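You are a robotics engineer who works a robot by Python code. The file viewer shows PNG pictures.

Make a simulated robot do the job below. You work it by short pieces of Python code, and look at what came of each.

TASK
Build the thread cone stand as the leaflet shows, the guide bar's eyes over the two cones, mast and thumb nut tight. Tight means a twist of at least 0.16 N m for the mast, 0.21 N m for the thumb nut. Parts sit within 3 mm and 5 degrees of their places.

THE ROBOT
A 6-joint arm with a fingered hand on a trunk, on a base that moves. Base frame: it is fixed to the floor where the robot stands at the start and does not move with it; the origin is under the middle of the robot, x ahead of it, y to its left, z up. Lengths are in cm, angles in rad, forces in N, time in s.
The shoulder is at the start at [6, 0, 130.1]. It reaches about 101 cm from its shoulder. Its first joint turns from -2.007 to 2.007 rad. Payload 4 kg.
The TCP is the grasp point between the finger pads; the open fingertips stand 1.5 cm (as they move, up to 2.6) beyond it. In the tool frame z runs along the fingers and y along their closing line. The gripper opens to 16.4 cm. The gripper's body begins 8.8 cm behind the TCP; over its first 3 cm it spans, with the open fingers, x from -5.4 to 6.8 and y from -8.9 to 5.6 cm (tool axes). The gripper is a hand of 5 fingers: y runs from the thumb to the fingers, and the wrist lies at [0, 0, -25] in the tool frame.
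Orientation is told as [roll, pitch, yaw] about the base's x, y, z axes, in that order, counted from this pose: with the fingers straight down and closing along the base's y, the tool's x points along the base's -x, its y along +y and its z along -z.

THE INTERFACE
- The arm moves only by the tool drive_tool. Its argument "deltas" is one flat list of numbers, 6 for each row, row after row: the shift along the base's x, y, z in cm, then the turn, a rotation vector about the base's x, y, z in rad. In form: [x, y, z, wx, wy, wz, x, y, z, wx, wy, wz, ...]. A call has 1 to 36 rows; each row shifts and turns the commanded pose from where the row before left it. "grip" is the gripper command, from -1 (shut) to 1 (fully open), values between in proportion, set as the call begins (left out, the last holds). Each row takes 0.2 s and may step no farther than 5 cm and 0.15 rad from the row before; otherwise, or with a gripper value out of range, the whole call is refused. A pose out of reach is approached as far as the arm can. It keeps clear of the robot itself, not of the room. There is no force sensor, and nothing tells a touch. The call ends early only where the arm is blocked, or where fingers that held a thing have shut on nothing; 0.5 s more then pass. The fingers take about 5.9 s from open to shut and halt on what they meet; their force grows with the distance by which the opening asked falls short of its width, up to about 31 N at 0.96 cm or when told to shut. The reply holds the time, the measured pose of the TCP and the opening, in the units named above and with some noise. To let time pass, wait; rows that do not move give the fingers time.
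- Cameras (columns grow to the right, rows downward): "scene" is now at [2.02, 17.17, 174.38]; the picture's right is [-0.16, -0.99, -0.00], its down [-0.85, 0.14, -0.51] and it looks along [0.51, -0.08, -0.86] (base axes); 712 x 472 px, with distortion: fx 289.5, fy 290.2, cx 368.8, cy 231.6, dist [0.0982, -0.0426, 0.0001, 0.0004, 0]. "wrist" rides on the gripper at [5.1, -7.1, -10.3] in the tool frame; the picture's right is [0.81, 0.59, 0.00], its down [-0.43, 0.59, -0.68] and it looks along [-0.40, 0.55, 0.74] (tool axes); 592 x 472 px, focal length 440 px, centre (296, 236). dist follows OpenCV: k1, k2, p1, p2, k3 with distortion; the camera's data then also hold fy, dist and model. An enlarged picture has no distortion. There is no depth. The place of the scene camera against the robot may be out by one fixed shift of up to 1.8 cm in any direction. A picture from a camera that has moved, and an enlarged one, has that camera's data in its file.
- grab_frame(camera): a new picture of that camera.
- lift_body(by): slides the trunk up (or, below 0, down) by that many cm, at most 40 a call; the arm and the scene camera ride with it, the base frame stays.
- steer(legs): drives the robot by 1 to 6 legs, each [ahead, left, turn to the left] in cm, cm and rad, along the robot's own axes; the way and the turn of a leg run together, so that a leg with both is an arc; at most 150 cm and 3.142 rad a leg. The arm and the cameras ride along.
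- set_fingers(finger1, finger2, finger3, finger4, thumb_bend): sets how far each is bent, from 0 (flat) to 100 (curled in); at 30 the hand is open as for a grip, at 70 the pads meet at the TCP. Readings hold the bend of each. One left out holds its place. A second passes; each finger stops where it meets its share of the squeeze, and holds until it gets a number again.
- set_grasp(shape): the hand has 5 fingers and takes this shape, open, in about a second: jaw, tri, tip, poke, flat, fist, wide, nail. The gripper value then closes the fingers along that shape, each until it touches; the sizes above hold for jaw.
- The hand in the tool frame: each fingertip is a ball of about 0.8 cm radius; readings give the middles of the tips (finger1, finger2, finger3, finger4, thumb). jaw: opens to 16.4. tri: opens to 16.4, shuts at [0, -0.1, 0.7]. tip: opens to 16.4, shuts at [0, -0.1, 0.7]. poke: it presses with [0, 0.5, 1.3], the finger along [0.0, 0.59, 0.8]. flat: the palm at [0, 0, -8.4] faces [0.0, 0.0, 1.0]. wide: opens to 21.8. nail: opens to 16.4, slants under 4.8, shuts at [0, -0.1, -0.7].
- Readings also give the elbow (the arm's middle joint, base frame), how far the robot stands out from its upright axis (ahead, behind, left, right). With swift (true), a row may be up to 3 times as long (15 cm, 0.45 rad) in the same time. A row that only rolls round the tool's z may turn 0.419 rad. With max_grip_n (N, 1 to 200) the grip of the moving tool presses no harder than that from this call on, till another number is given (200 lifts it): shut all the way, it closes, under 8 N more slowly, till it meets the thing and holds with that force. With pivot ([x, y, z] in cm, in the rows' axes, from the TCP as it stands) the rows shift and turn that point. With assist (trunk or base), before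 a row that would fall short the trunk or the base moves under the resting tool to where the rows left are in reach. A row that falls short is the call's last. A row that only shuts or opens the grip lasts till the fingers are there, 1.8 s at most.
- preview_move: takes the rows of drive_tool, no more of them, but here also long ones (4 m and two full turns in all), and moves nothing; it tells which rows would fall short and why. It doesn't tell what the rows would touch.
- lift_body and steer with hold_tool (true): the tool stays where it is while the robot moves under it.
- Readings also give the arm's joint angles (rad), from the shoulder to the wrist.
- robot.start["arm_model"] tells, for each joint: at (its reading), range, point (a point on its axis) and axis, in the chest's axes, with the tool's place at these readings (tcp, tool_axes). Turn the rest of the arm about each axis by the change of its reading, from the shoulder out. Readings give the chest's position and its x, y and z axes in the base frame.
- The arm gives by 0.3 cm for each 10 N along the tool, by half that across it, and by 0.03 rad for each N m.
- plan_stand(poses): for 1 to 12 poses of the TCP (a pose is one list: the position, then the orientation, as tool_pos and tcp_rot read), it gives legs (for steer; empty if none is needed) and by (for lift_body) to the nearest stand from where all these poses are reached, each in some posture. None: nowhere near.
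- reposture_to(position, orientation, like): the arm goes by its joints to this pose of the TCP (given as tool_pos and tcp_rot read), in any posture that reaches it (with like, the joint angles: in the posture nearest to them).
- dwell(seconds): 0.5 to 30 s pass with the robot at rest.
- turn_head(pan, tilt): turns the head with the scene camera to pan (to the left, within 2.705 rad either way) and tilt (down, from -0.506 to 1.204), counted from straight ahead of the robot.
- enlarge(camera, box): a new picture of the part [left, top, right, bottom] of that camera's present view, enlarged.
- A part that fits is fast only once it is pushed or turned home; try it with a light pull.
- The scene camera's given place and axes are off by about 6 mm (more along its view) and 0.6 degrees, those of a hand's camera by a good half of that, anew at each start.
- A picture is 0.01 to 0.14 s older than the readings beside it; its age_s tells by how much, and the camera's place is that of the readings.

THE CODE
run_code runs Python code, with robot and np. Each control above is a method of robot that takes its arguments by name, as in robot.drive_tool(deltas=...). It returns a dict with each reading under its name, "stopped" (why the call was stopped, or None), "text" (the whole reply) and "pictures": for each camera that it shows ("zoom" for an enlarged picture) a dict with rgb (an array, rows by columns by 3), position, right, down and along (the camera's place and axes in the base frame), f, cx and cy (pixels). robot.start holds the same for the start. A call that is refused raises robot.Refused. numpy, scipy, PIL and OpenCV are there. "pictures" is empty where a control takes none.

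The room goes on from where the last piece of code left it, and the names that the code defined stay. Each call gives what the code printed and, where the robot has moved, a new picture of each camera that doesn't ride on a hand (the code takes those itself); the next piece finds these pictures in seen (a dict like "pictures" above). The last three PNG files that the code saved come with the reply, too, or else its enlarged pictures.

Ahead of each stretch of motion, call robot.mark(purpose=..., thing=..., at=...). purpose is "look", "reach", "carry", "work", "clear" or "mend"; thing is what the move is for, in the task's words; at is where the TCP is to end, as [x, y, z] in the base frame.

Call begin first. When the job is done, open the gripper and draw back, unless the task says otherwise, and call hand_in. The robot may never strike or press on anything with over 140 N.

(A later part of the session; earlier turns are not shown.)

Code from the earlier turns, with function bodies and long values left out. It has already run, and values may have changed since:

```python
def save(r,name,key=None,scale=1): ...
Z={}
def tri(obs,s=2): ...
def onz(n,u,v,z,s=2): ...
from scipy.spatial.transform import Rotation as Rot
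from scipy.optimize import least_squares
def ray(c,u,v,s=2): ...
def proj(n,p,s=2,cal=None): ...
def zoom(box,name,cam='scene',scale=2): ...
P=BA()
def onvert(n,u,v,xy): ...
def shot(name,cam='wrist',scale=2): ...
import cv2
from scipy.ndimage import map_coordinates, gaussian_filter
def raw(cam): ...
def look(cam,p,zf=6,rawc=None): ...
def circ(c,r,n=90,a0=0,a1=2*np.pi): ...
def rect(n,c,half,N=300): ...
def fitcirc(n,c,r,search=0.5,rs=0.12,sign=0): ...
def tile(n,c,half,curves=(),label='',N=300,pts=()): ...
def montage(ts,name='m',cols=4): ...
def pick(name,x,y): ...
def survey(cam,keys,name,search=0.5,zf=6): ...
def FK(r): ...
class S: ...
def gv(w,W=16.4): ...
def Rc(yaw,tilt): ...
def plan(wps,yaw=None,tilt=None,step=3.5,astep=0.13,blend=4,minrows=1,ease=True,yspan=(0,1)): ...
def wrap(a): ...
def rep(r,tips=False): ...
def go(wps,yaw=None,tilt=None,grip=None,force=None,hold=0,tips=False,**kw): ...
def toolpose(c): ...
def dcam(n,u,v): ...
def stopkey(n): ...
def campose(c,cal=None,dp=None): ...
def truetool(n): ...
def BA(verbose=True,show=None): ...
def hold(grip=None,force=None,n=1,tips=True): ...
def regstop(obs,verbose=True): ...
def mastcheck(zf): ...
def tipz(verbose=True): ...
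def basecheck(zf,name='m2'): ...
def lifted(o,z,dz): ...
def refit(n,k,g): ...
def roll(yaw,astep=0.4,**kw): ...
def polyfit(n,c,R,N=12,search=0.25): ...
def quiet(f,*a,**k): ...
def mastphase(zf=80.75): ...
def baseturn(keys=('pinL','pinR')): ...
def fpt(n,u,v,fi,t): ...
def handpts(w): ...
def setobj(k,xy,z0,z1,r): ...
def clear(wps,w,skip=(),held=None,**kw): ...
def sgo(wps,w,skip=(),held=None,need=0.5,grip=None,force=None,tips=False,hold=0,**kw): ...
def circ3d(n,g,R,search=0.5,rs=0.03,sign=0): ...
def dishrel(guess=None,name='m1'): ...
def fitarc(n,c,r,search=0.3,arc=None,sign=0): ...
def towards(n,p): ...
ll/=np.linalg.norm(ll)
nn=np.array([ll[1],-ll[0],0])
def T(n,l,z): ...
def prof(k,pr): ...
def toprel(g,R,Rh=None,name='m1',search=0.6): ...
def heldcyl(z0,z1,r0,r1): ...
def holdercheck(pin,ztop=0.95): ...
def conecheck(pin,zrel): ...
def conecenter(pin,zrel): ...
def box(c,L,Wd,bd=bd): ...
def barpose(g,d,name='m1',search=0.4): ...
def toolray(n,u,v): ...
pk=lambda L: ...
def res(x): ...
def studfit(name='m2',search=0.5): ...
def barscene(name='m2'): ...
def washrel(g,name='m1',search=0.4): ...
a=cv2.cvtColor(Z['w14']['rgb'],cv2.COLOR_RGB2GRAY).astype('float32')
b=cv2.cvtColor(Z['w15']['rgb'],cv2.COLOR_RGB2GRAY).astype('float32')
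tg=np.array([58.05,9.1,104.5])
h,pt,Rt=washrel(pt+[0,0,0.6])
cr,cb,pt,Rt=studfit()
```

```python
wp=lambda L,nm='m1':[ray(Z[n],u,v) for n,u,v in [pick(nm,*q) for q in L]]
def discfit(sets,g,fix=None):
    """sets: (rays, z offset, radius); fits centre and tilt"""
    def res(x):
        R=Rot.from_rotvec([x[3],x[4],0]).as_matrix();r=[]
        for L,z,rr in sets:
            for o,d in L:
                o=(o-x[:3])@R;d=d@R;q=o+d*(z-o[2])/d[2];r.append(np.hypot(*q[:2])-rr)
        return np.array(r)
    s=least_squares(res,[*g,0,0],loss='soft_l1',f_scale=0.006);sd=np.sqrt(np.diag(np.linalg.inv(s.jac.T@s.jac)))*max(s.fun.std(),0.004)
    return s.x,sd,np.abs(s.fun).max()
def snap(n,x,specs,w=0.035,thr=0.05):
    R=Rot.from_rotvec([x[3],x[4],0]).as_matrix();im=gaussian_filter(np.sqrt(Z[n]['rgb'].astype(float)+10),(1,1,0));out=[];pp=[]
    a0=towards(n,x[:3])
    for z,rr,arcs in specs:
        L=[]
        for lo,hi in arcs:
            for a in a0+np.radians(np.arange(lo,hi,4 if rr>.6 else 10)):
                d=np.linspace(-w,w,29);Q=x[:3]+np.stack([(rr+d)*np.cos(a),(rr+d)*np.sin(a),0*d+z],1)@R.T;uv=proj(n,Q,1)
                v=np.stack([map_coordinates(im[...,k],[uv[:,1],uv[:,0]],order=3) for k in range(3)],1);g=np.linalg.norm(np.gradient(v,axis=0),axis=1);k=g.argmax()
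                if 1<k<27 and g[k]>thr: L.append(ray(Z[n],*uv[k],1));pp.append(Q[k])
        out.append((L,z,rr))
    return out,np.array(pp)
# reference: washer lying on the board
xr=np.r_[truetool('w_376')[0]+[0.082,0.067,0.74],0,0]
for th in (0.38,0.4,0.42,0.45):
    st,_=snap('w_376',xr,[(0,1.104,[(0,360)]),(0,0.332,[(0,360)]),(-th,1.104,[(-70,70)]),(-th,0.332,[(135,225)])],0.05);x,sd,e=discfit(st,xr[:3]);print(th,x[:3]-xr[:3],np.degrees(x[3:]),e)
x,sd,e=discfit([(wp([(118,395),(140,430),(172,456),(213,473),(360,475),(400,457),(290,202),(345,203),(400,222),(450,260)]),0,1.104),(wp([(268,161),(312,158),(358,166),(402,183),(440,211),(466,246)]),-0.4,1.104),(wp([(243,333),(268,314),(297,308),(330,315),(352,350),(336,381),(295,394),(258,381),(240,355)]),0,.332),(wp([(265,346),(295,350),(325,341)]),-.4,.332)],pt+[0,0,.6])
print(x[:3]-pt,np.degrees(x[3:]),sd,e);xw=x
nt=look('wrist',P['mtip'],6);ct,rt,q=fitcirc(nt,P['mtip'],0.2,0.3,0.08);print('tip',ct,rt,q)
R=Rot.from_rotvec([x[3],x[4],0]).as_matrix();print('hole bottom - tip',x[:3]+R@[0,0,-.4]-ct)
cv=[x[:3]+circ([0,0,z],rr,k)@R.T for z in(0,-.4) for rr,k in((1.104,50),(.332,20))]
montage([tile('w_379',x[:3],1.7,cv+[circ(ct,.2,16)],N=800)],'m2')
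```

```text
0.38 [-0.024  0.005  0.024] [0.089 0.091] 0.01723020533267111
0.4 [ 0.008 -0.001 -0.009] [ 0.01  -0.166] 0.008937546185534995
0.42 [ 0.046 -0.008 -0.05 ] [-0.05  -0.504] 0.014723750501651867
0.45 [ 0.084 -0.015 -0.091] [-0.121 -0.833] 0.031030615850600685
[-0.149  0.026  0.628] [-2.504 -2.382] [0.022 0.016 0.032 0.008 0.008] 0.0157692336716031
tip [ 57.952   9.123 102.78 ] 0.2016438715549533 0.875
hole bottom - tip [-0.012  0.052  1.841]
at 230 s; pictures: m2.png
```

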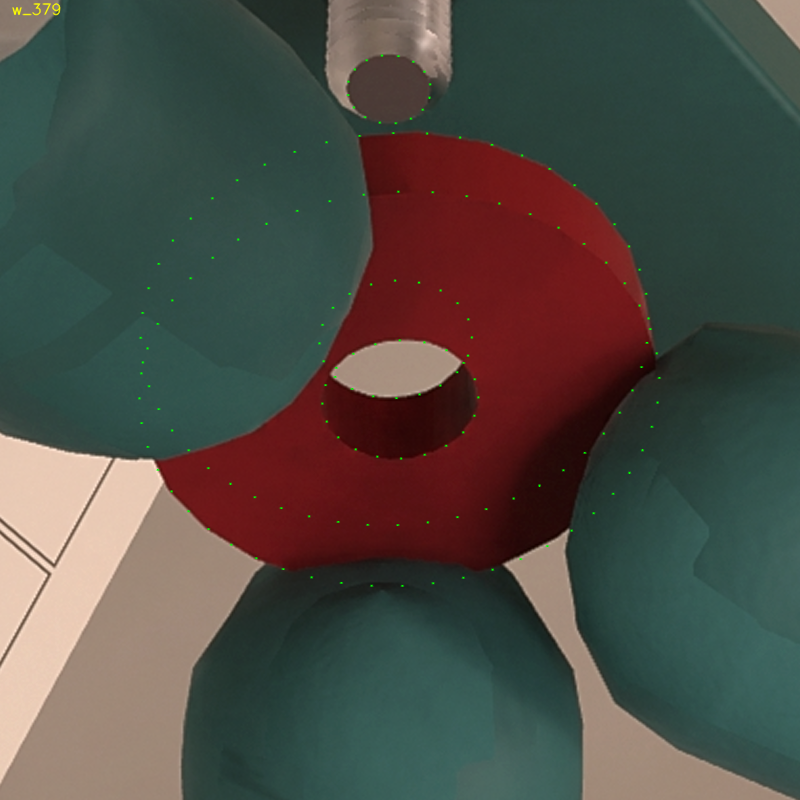

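```python
pt,Rt=truetool('w13');WT=(x[:3]+R@[0,0,-.4]-pt)@Rt;WN=R[:,2]@Rt
P['mtip'][2]=102.76;P['purpleF']=np.array([*(P['pinL'][:2]+[-0.04,-0.105]),88.98]);P['pinkF']=np.array([*(P['pinR'][:2]+[-0.066,-0.06]),88.98])
s=quiet(survey,'wrist',['purpleF','mtip','disc'],'m1',search=0.3);regstop(s);pt,Rt=truetool('w13');print('hole-tip',pt+Rt@WT-P['mtip'])
cb=fitarc('w_380',P['knob']-[0,0,4.95],1.28,0.3,(towards('w_380',P['knob']),1.3));P['kb']=cb;P['sroot']=fitarc('w_381',P['barF'],0.34,0.2,(towards('w_381',P['knob']),1.0),sign=-1);print(cb-P['mtip'],P['sroot']-P['mtip'])
tg=S.pos-(pt+Rt@WT-P['mtip'])+[0,0,0.28]
r=go([tg+[0,0,0.7],tg],tilt=[0.033,0.033],step=0.7,blend=0.3);shot('w14')
def washcheck():
    s=quiet(survey,'wrist',['purpleF','disc'],'m1',search=0.5)
    n=look('wrist',P['kb'],5);c=fitarc(n,P['kb'],1.28,0.4,(towards(n,P['kb']),1.3));s['kb']=(n,*proj(n,c));regstop(s)
    pt,Rt=truetool(n);h=pt+Rt@WT;print('hole-tip',h-P['mtip'],'normal',Rt@WN)
    n=look('wrist',h,4);cr=fitarc(n,P['sroot'],0.34,0.15,(towards(n,h),1.0),sign=-1);print('root resid',cr-P['sroot'])
    montage([tile(n,h,1.7,[circ(h,1.104,40),circ(h+.4*Rt@WN,.332,20),circ(h,.332,20),circ(P['mtip'],.2,12),circ(P['sroot'],.34,20)],N=700)],'m2');return h-P['mtip']
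d=washcheck()
```

```text
reg wrist [-0.056 -0.005 -0.076] [-1.256  0.817  1.036] res [-0.023 -0.005  0.01  -0.001  0.012  0.006]
hole-tip [-0.055  0.009  1.924]
[-0.034 -0.038 -6.93 ] [ 0.023  0.001 -1.18 ]
t 230.8 stop None | cmd [ 58.105   9.091 102.856] -0.305 | read-cmd [ 0.105  0.139 -0.236] [0.021, 0.039] -0.004 | fk-cmd [0.06  0.239 0.026] [0.023 0.038] -0.0018 | w 1.64 q7 -1.292 trunk 16.1
reg wrist [-0.182  0.004 -0.105] [-0.74   0.703  0.762] res [-0.016  0.004  0.009  0.001  0.004 -0.005]
hole-tip [-0.001  0.098  0.225] normal [-0.009  0.008  1.   ]
root resid [-0.01  -0.026  0.   ]
at 231 s; pictures: scene, w14.png, m1.png, m2.png
```

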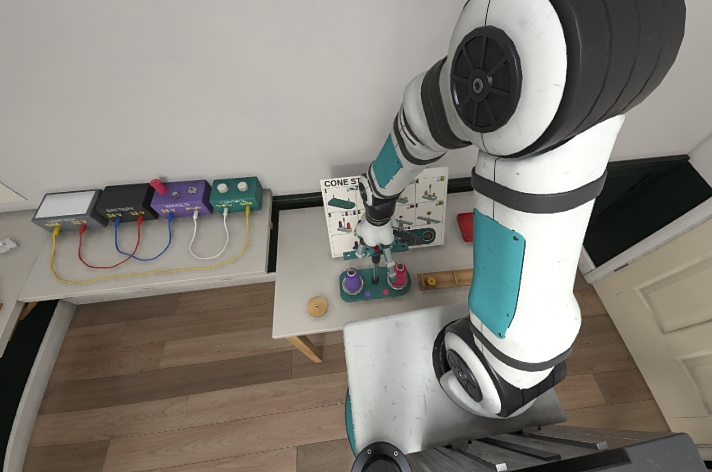

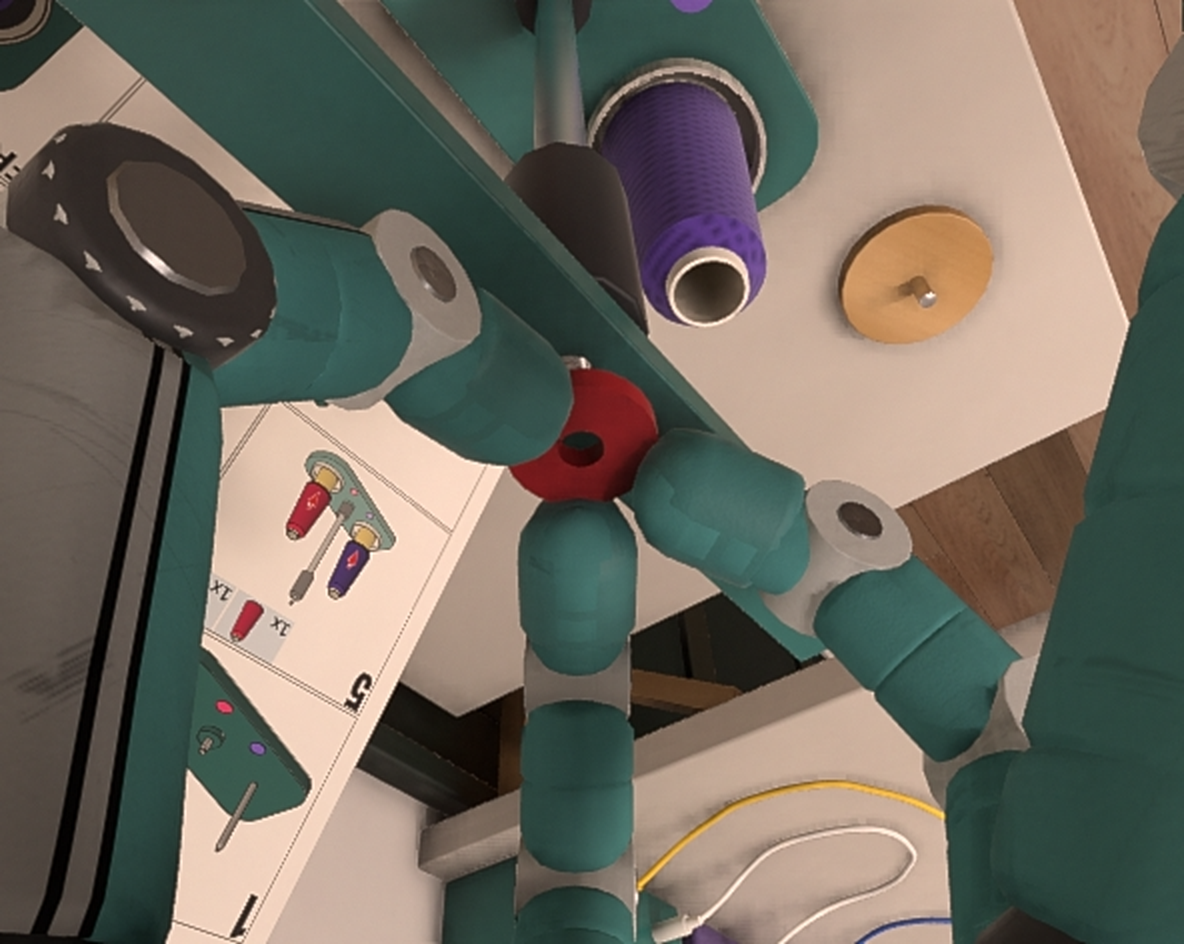

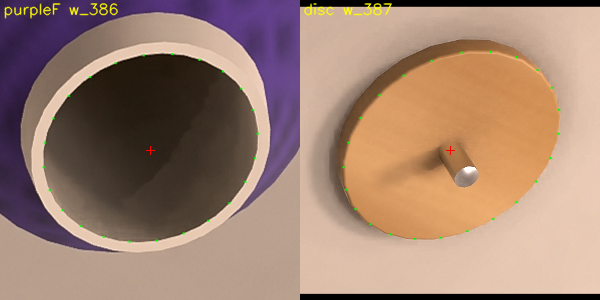

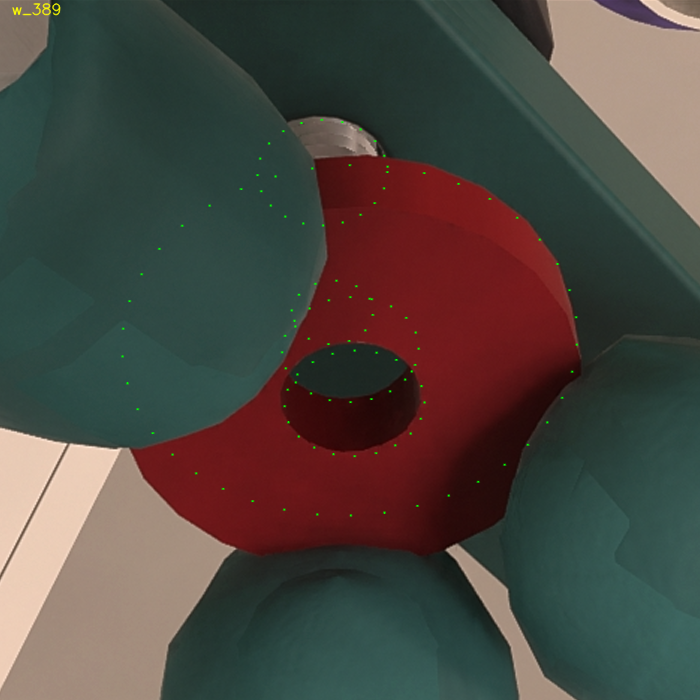

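```python
tg=S.pos+[0.03,-0.09,-0.6]
r=go([tg+[0,0,0.55],tg],step=0.25,blend=0.05,tips=True);d=washcheck()
```

```text
t 231.7 stop None | cmd [ 58.135   9.001 102.256] -0.305 | read-cmd [-0.015  0.239 -0.006] [0.021, 0.041] -0.002 | fk-cmd [0.056 0.216 0.142] [0.022 0.039] -0.0011 | w 1.64 q7 -1.297 trunk 16.1
  bend [24.0, 72.0, 72.0, 23.0, 61.0] tips [[9.29, -3.05, 0.27], [1.04, 1.34, -0.86], [-0.85, 1.48, -0.79], [-9.29, -3.08, 0.35], [-0.07, -1.46, -0.84]]
reg wrist [-0.216 -0.064 -0.067] [0.449 0.629 0.398] res [-0.019 -0.003  0.01   0.001  0.006  0.001]
hole-tip [ 0.004 -0.048 -0.161] normal [-0.009  0.009  1.   ]
root resid [-0.148 -0.038  0.   ]
at 232 s; pictures: scene, m1.png, m2.png
```

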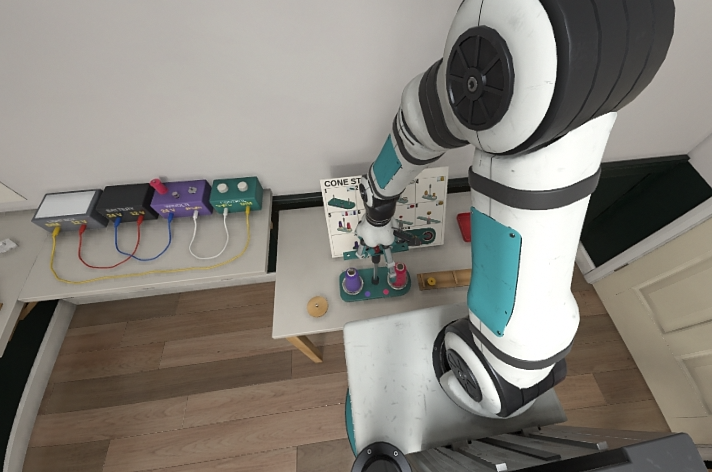

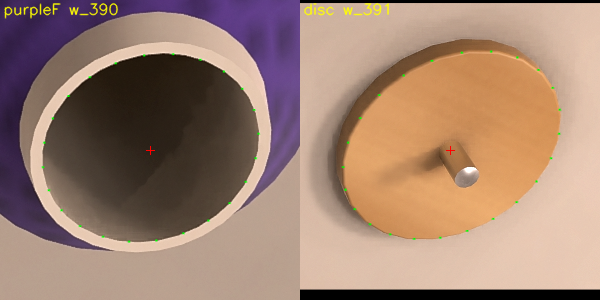

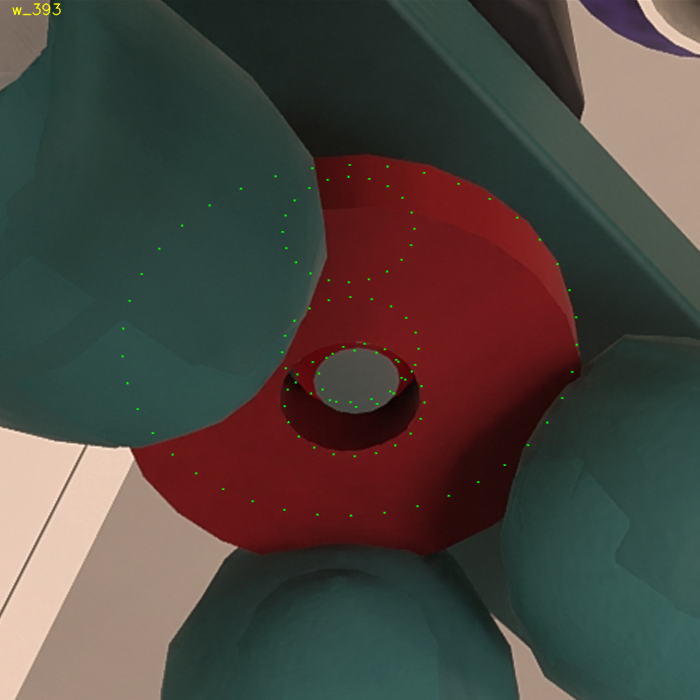

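```python
tg=S.pos+[0.03,0.05,-0.8]
r=go([tg+[0,0,0.75],tg],step=0.3,blend=0.05,tips=True);d=washcheck()
```

```text
t 232.7 stop None | cmd [ 58.165   9.051 101.456] -0.305 | read-cmd [0.005 0.199 0.074] [0.021, 0.039] -0.002 | fk-cmd [-0.064  0.241  0.139] [0.023 0.039] -0.0026 | w 1.6 q7 -1.297 trunk 16.1
  bend [24.0, 72.0, 72.0, 23.0, 61.0] tips [[9.29, -3.05, 0.27], [1.04, 1.34, -0.86], [-0.88, 1.23, -0.78], [-9.29, -3.08, 0.35], [-0.07, -1.46, -0.84]]
reg wrist [-0.028  0.041 -0.07 ] [-0.801  0.492  0.356] res [-0.008  0.011  0.004 -0.002  0.004 -0.008]
hole-tip [ 0.023  0.047 -0.985] normal [-0.009  0.008  1.   ]
root resid [0.111 0.091 0.   ]
at 233 s; pictures: scene, m1.png, m2.png
```

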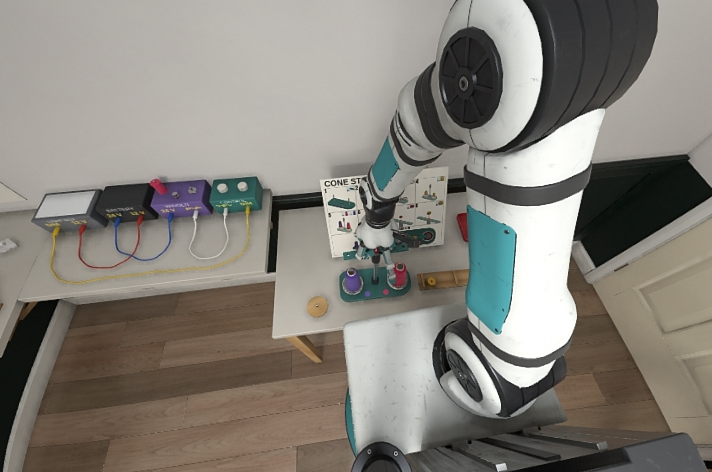

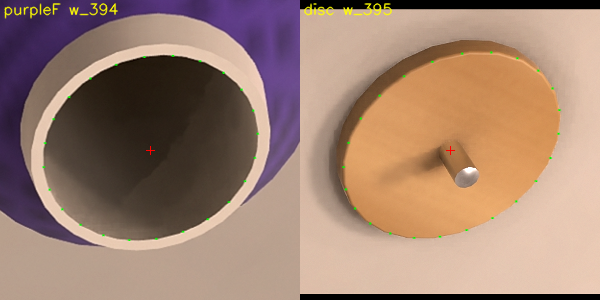

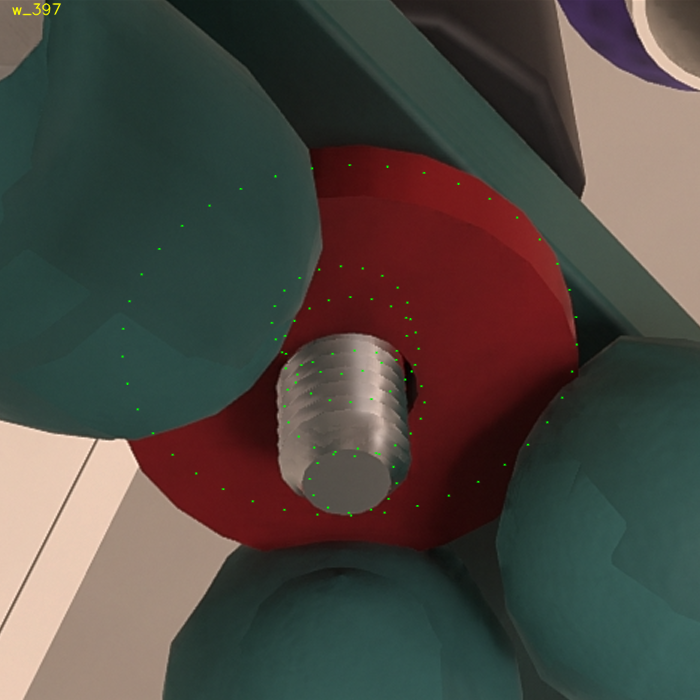

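```python
robot.mark(purpose='clear',thing='red washer',at=[57,5,107.5])
hold(gv(3.0));shot('w14')
r=go([S.pos+[0,0,6],[57,5,107.5]],tilt=[0,0],blend=2.5,step=2.6)
robot.mark(purpose='reach',thing='thumb nut',at=[50.04,-8.8,78.05])
r=robot.set_grasp(shape='jaw');rep(r)
for i,s_ in enumerate(np.linspace(-8.3,8.3,12)): setobj('bar%d'%i,P['barF']+s_*ll,100.7,101.6,1.5)
g=np.array([50.05,-8.9,0])
r=sgo([[50.5,-13,108],[49.5,-13,94],g+[0,0,86],g+[0,0,81]],(16.4,4.0),yaw=0.7,grip=gv(4.0),blend=[7,5,3],step=2.2,tips=True)
shot('w13');c,pt,n=toprel(P['nut'],0.33)
```

```text
t 234.2 stop None | cmd [ 58.165   9.051 101.456] -0.305 | read-cmd [-0.005  0.229  0.044] [0.021, 0.039] -0.002 | fk-cmd [-0.051  0.263  0.133] [0.022 0.039] -0.0026 | w 2.97 q7 -1.297 trunk 16.1
  bend [3.0, 69.0, 68.0, 0.0, 57.0] tips [[11.08, -3.56, -1.03], [1.33, 1.83, -0.81], [-1.32, 1.93, -0.74], [-11.04, -3.59, -1.04], [-0.01, -2.34, -0.73]]
t 235.9 stop None | cmd [ 57.    5.  107.5] -0.305 | read-cmd [ 0.02  0.3  -0.04] [0.002, 0.006] -0.005 | fk-cmd [0.013 0.327 0.02 ] [0.003 0.005] -0.0029 | w 2.99 q7 -1.325 trunk 16.1
t 236.8 stop None | cmd [ 57.    5.  107.5] -0.305 | read-cmd [-0.02  0.29 -0.03] [0.002, 0.006] -0.005 | fk-cmd [-0.061  0.4    0.04 ] [0.003 0.005] -0.0029 | w 15.88 q7 -1.323 trunk 16.1
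23 rows; clearances {'nut': (1.7, 22), 'pinkm': (3.8, 20)}
t 242.6 stop None | cmd [50.05 -8.9  81.  ] 0.7 | read-cmd [-0.11  0.14 -0.1 ] [0.007, 0.005] -0.007 | fk-cmd [-0.27   0.352  0.066] [0.005 0.006] -0.0063 | w 3.96 q7 -2.817 trunk 16.1
  bend [61.0, 60.0, 60.0, 60.0, 60.0] tips [[2.61, -0.81, 0.61], [1.57, 2.24, 0.64], [-1.6, 2.13, 0.7], [-2.63, -0.89, 0.65], [-0.03, -2.88, 0.73]]
top rel [ 0.153 -0.126 -2.59 ] r 0.334 0.96 world [49.943 -8.732 78.254] tool-cmd [-0.26   0.294 -0.156] axis [-0.007  0.003]
at 243 s; pictures: scene, w14.png, w13.png, m1.png
```

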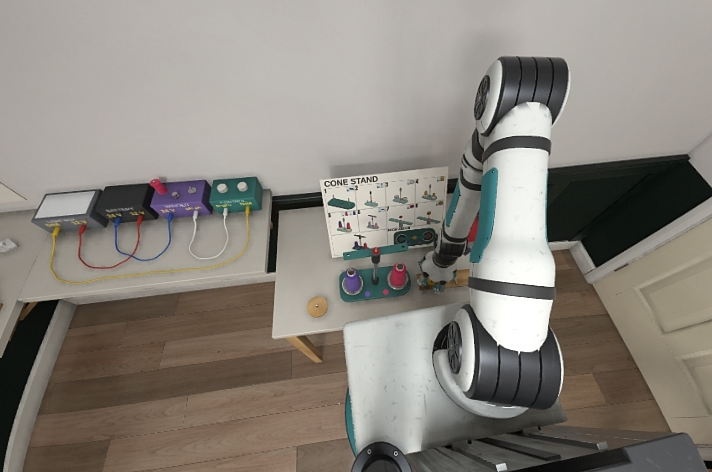

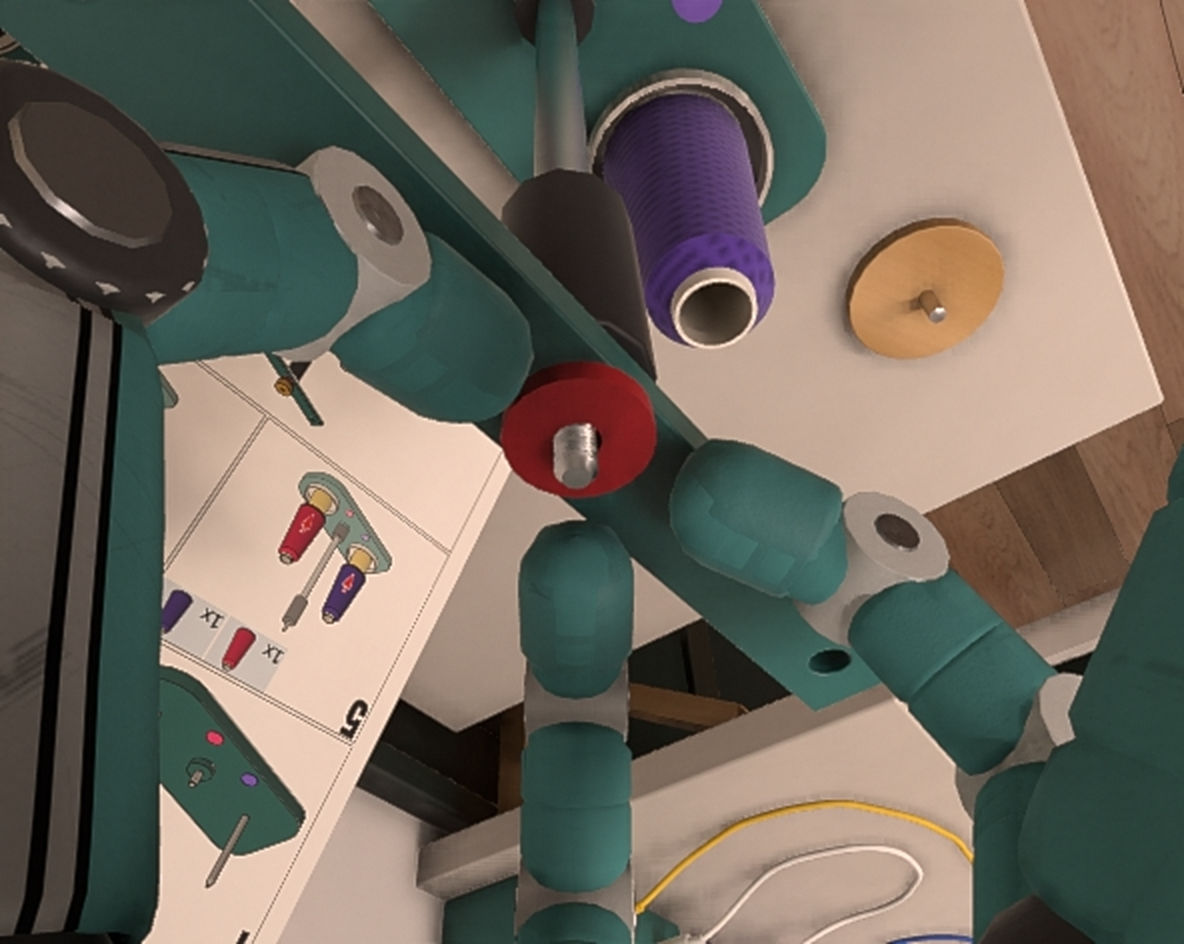

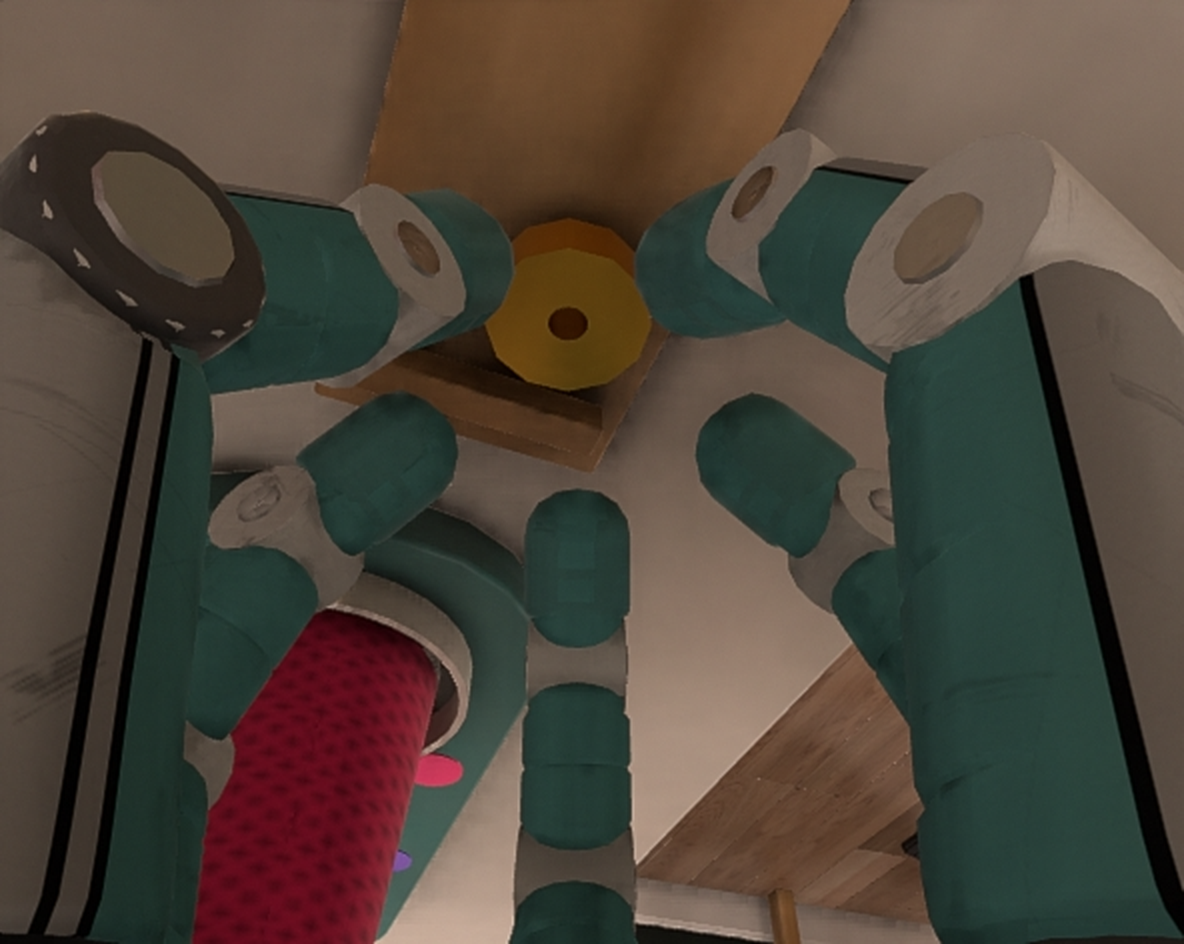

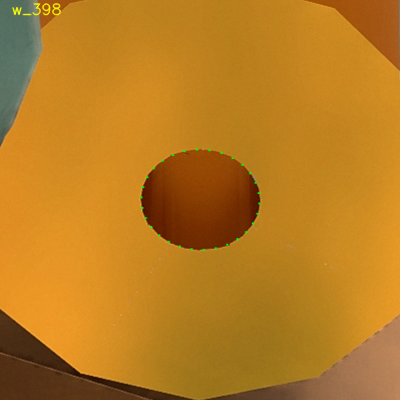

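```python
for nm,a,b in(('near front',('p3',230,550),('wb',1071,511)),('far front',('p3',204,548),('wb',1077,530)),('near back',('p3',241,405),('wb',849,558))):
    q,e=tri([a,b]);q0=q-P['nut'];print(nm,q0@ll,q0@nn,q[2],e[0])
bc=onz('w13',490,575,77.67)-c;print('base edge',bc@ll,bc@nn)
n=look('wrist',c,4);ck,R,ph,k=polyfit(n,c,1.4);print(ck-pt,R,k);NUTR=R
montage([tile(n,c,2.2,[circ(ck,R,36),circ(ck-[0,0,1],R,36)],N=600)],'m1');barscene()
```

```text
near front 2.441696137036931 -1.661648632781731 77.60116104576247 0.005510468554994787
far front 3.1976869841752955 -1.6068907497977891 77.47240382779628 0.019670813505605914
near back 2.3755707496391807 3.314465557278349 77.6006478095587 0.001309354076982351
base edge 7.331057759579516 -0.781084868262598
[ 0.156 -0.125 -2.59 ] 1.4144736943007357 267
eyeL s_400 [-0.593  0.179  0.   ] 0.388 0.4
eyeR s_401 [ 0.433 -0.13   0.   ] 0.407 0.93
dotP s_402 [ 0.035 -0.041  0.   ] 0.906 1.0
dotR s_403 [ 0.025 -0.026  0.   ] 0.917 1.0
bar off deg 3.92 centre [-0.08   0.024  0.   ] len 15.674590132899212
at 243 s; pictures: m1.png, m2.png
```

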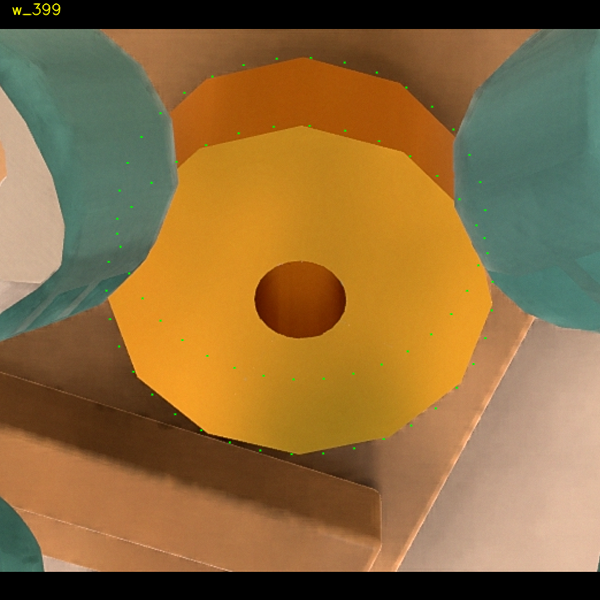

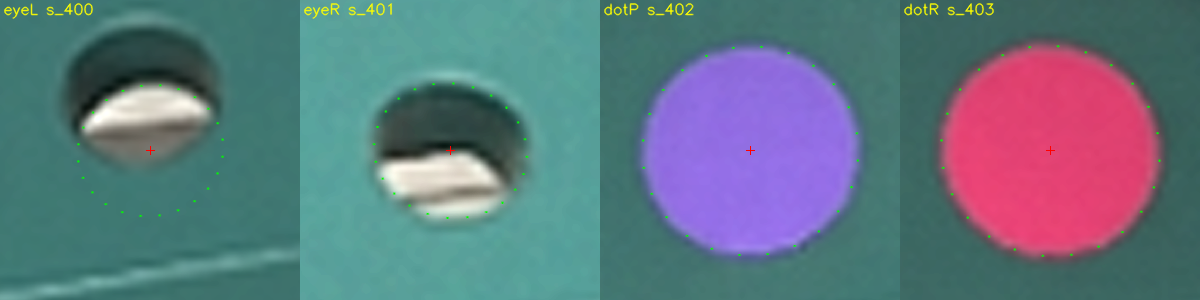

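```python
def nutrel(g,name='m1',search=0.4):
    rc=raw('wrist');pt,Rt=truetool(rc);n=look('wrist',g,3,rc);h,rh,qh=fitcirc(n,g,0.333,search,0.08);o,_=campose(rc)
    ck,R,ph,k=polyfit(n,h,1.405,search=0.06);c3=o+(h-o)*1.406/R;yaw=np.arctan2(-Rt[1,0],-Rt[0,0])
    print('nut rel',c3-pt,'hole r',round(rh,3),round(qh,2),'R',round(R,3),k,'phase hand',round(np.degrees(ph-yaw)%30,1),'world',round(np.degrees(ph),1),'tool-cmd',pt-S.pos)
    montage([tile(n,c3,2.2,[circ(c3,1.406,12,ph,ph+2*np.pi),circ(c3-[0,0,1],1.406,12,ph,ph+2*np.pi),circ(h,rh,18)],N=600)],name);return c3,pt,Rt,n,np.degrees(ph-yaw)%30
c,pt,Rt,n,ph=nutrel(c)
r=robot.set_fingers(finger3=48);rep(r,True)
tg=S.pos+(c-pt)+[0,0,-0.21];print(tg)
r=go([tg+[0,0,1.6],tg],yaw=0.45,yspan=(0,0.55),step=0.9,blend=0.5,force=8,tips=True);shot('w13');c,pt,Rt,n,ph=nutrel(c)
```

```text
nut rel [ 0.157 -0.181 -2.511] hole r 0.333 1.0 R 1.415 251 phase hand 22.6 world 2.3 tool-cmd [-0.26   0.294 -0.156]
t 243.6 stop None | cmd [50.05 -8.9  81.  ] 0.7 | read-cmd [-0.12  0.13 -0.09] [0.007, 0.005] -0.007 | fk-cmd [-0.223  0.326  0.066] [0.003 0.005] -0.0083 | w 1.79 q7 -2.815 trunk 16.1
  bend [61.0, 60.0, 59.0, 60.0, 60.0] tips [[2.61, -0.81, 0.61], [1.57, 2.24, 0.64], [-1.82, 2.49, 0.69], [-2.63, -0.89, 0.65], [-0.03, -2.88, 0.73]]
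[50.207 -9.081 78.279]
t 245.3 stop None | cmd [50.207 -9.081 78.279] 0.45 | read-cmd [-0.117  0.281 -0.149] [0.0, 0.005] -0.006 | fk-cmd [-0.166  0.234  0.101] [-0.003  0.004] -0.0052 | w 1.79 q7 -2.574 trunk 16.1
  bend [61.0, 60.0, 52.0, 60.0, 60.0] tips [[2.61, -0.81, 0.61], [1.57, 2.24, 0.64], [-2.74, 3.69, 0.74], [-2.63, -0.89, 0.65], [-0.03, -2.88, 0.73]]
nut rel [-0.007  0.066  0.179] hole r 0.332 1.0 R 1.412 319 phase hand 6.9 world 2.3 tool-cmd [-0.197  0.211 -0.084]
at 245 s; pictures: scene, w13.png, m1.png
```

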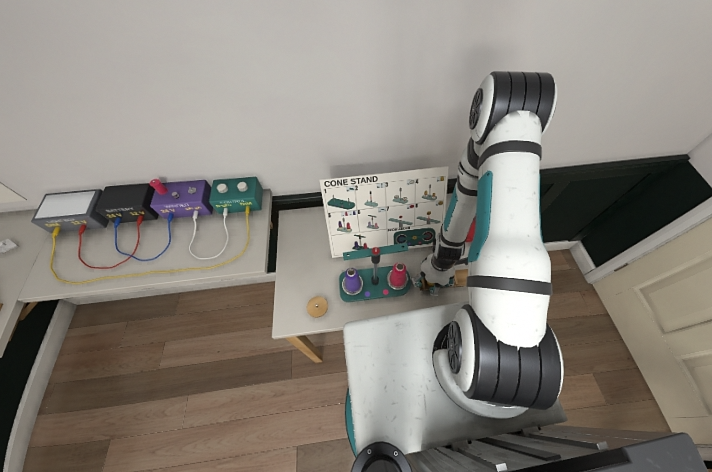

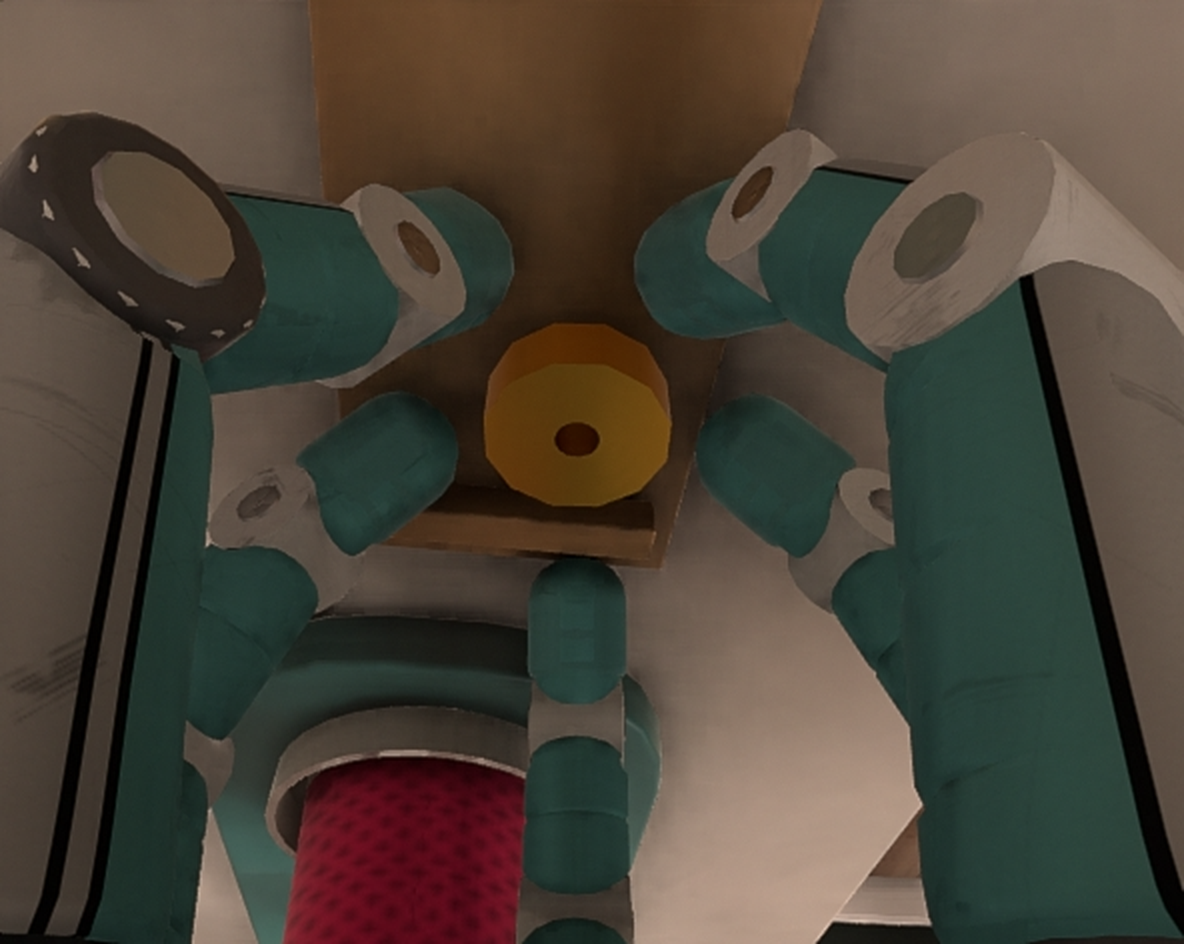

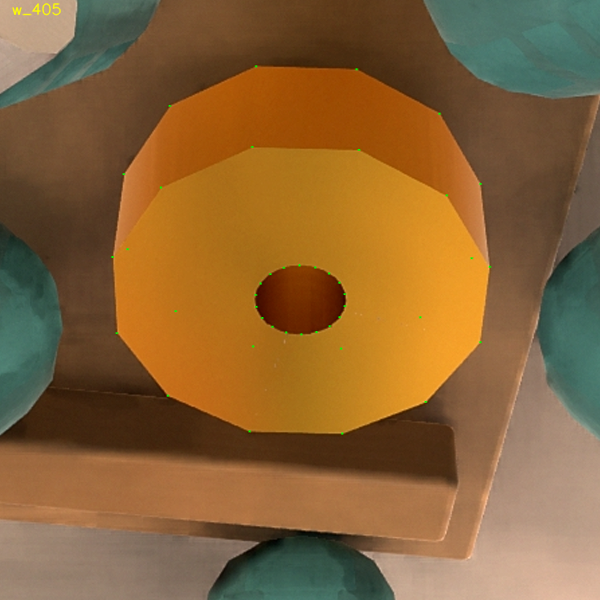

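```python
print(S.pos,S.yaw,S.tilt)
g=shot('w0')
```

```text
[50.207 -9.081 78.279] 0.45 [0. 0.]
at 245 s; pictures: w0.png
```

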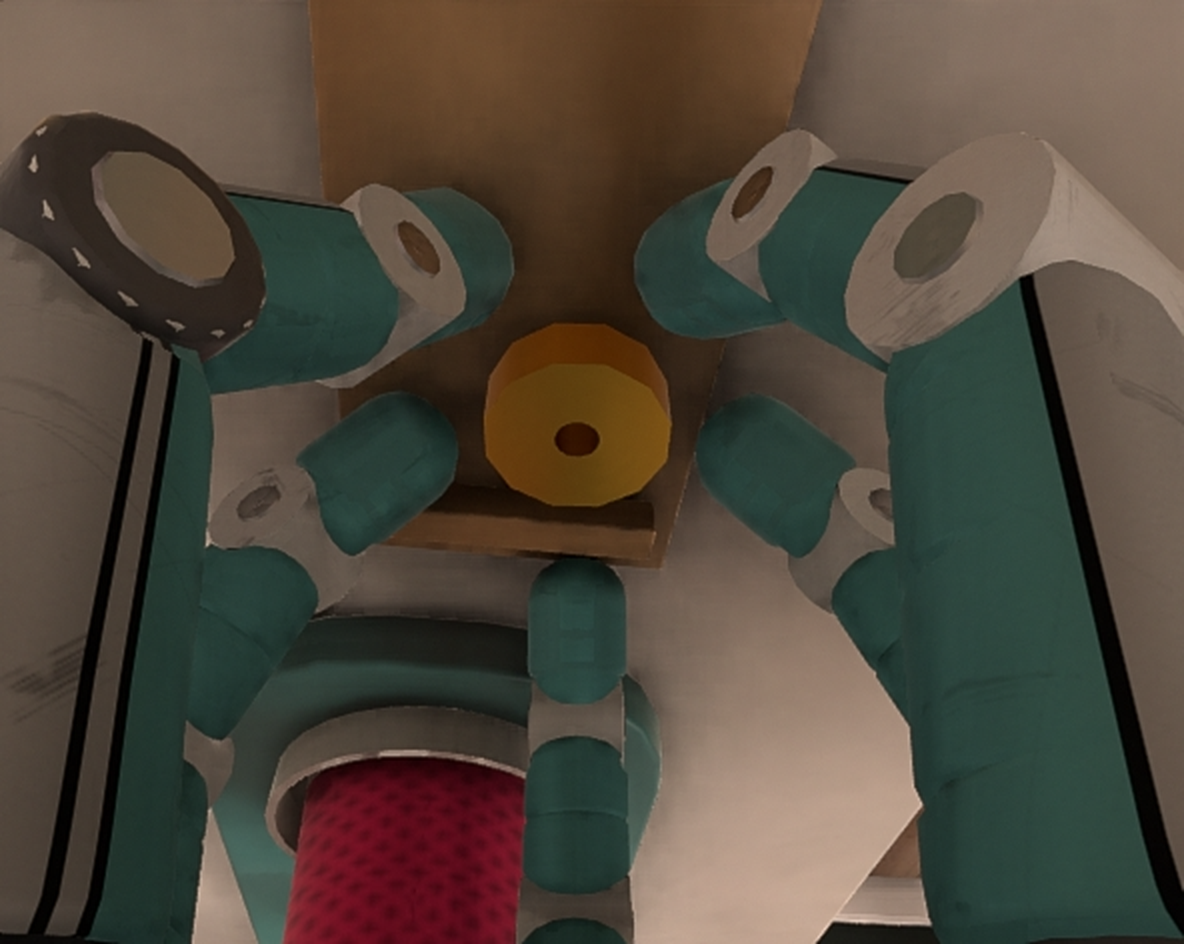

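```python
robot.mark(purpose='reach',thing='thumb nut',at=[float(x) for x in S.pos])
r=robot.set_fingers(finger1=65,finger2=65,finger4=65,thumb_bend=65);rep(r,True)
print(r['text'][:600])
o=nutrel(P['nut']);g=shot('w0')
```

```text
t 246.6 stop None | cmd [50.207 -9.081 78.279] 0.45 | read-cmd [-0.137  0.301 -0.149] [0.0, 0.005] -0.006 | fk-cmd [-0.287  0.283  0.095] [-0.001  0.005] -0.0051 | w 0.73 q7 -2.578 trunk 16.1
  bend [64.0, 63.0, 48.0, 64.0, 66.0] tips [[2.03, -0.63, 0.68], [1.3, 1.66, 0.69], [-3.14, 4.22, 0.7], [-2.02, -0.65, 0.66], [0.01, -1.46, 0.6]]
clock: 246.6
tool_pos: [50.07, -8.78, 78.13]
tcp_rot: [0.0, 0.005, 0.444]
grip_width: 0.73
shape: fingers
bend: [64.0, 63.0, 48.0, 64.0, 66.0]
fingertips: [[2.03, -0.63, 0.68], [1.3, 1.66, 0.69], [-3.14, 4.22, 0.7], [-2.02, -0.65, 0.66], [0.01, -1.46, 0.6]]
joint angles: [0.284, 1.061, 0.0, 2.229, 0.028, -0.147, -2.578]
elbow: [51.77, -9.86, 144.05]
trunk travel left (down, up): [-82.9, 16.1]
robot x, y, heading: [18.11, 8.44, -0.255]
stands out: [45.4, 32.4, 30.8, 32.1]
chest position: [18.0, 8.28, 130.1]
chest axes: [[0.9688, -0.248, -0.0014], [0.248, 0.9688, -0.0003], [0.0014, 0.0, 1.0]]
he
nut rel [0.79  2.847 0.118] hole r 3.783 0 R 1.415 8 phase hand 16.2 world 11.7 tool-cmd [-0.206  0.238 -0.078]
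at 247 s; pictures: scene, m1.png, w0.png
```

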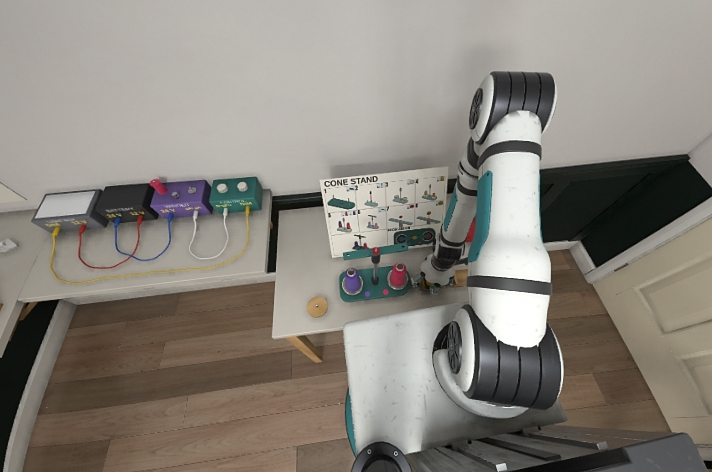

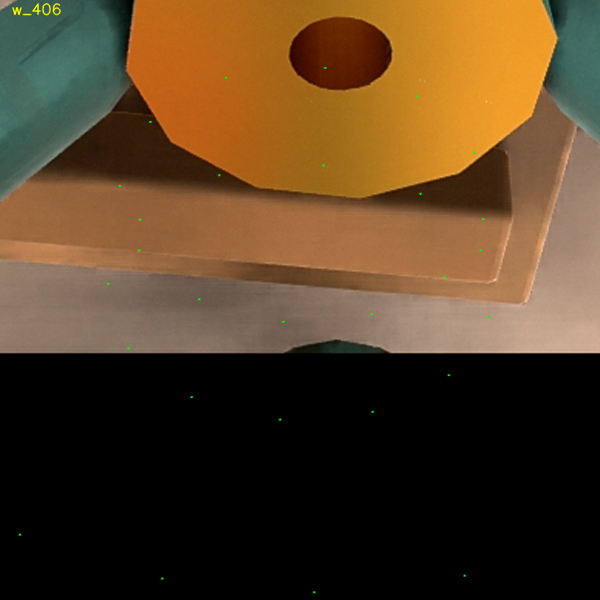

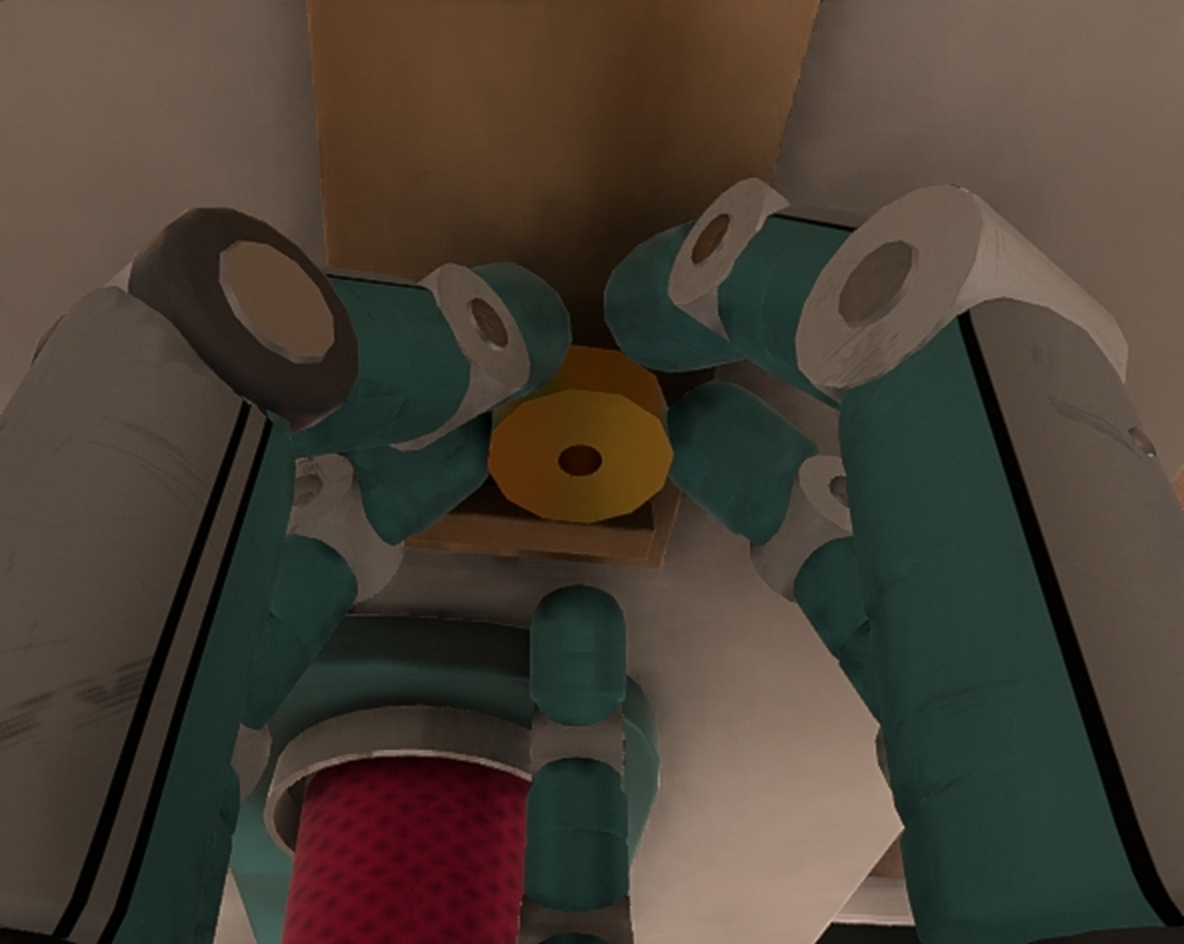

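```python
rc=raw('wrist');pt,Rt=truetool(rc)
g=P['nut']+[0.1,0.35,0]
n=look('wrist',g,3.5,rc);print(n,Z[n].keys())
from PIL import Image
Image.fromarray(Z[n]['rgb']).resize((1184,944),Image.LANCZOS).save('m1.png')
```

```text
w_407 dict_keys(['position', 'right', 'down', 'along', 'f', 'cx', 'cy', 'age_s', 'rgb', 'cam'])
at 247 s; pictures: m1.png
```

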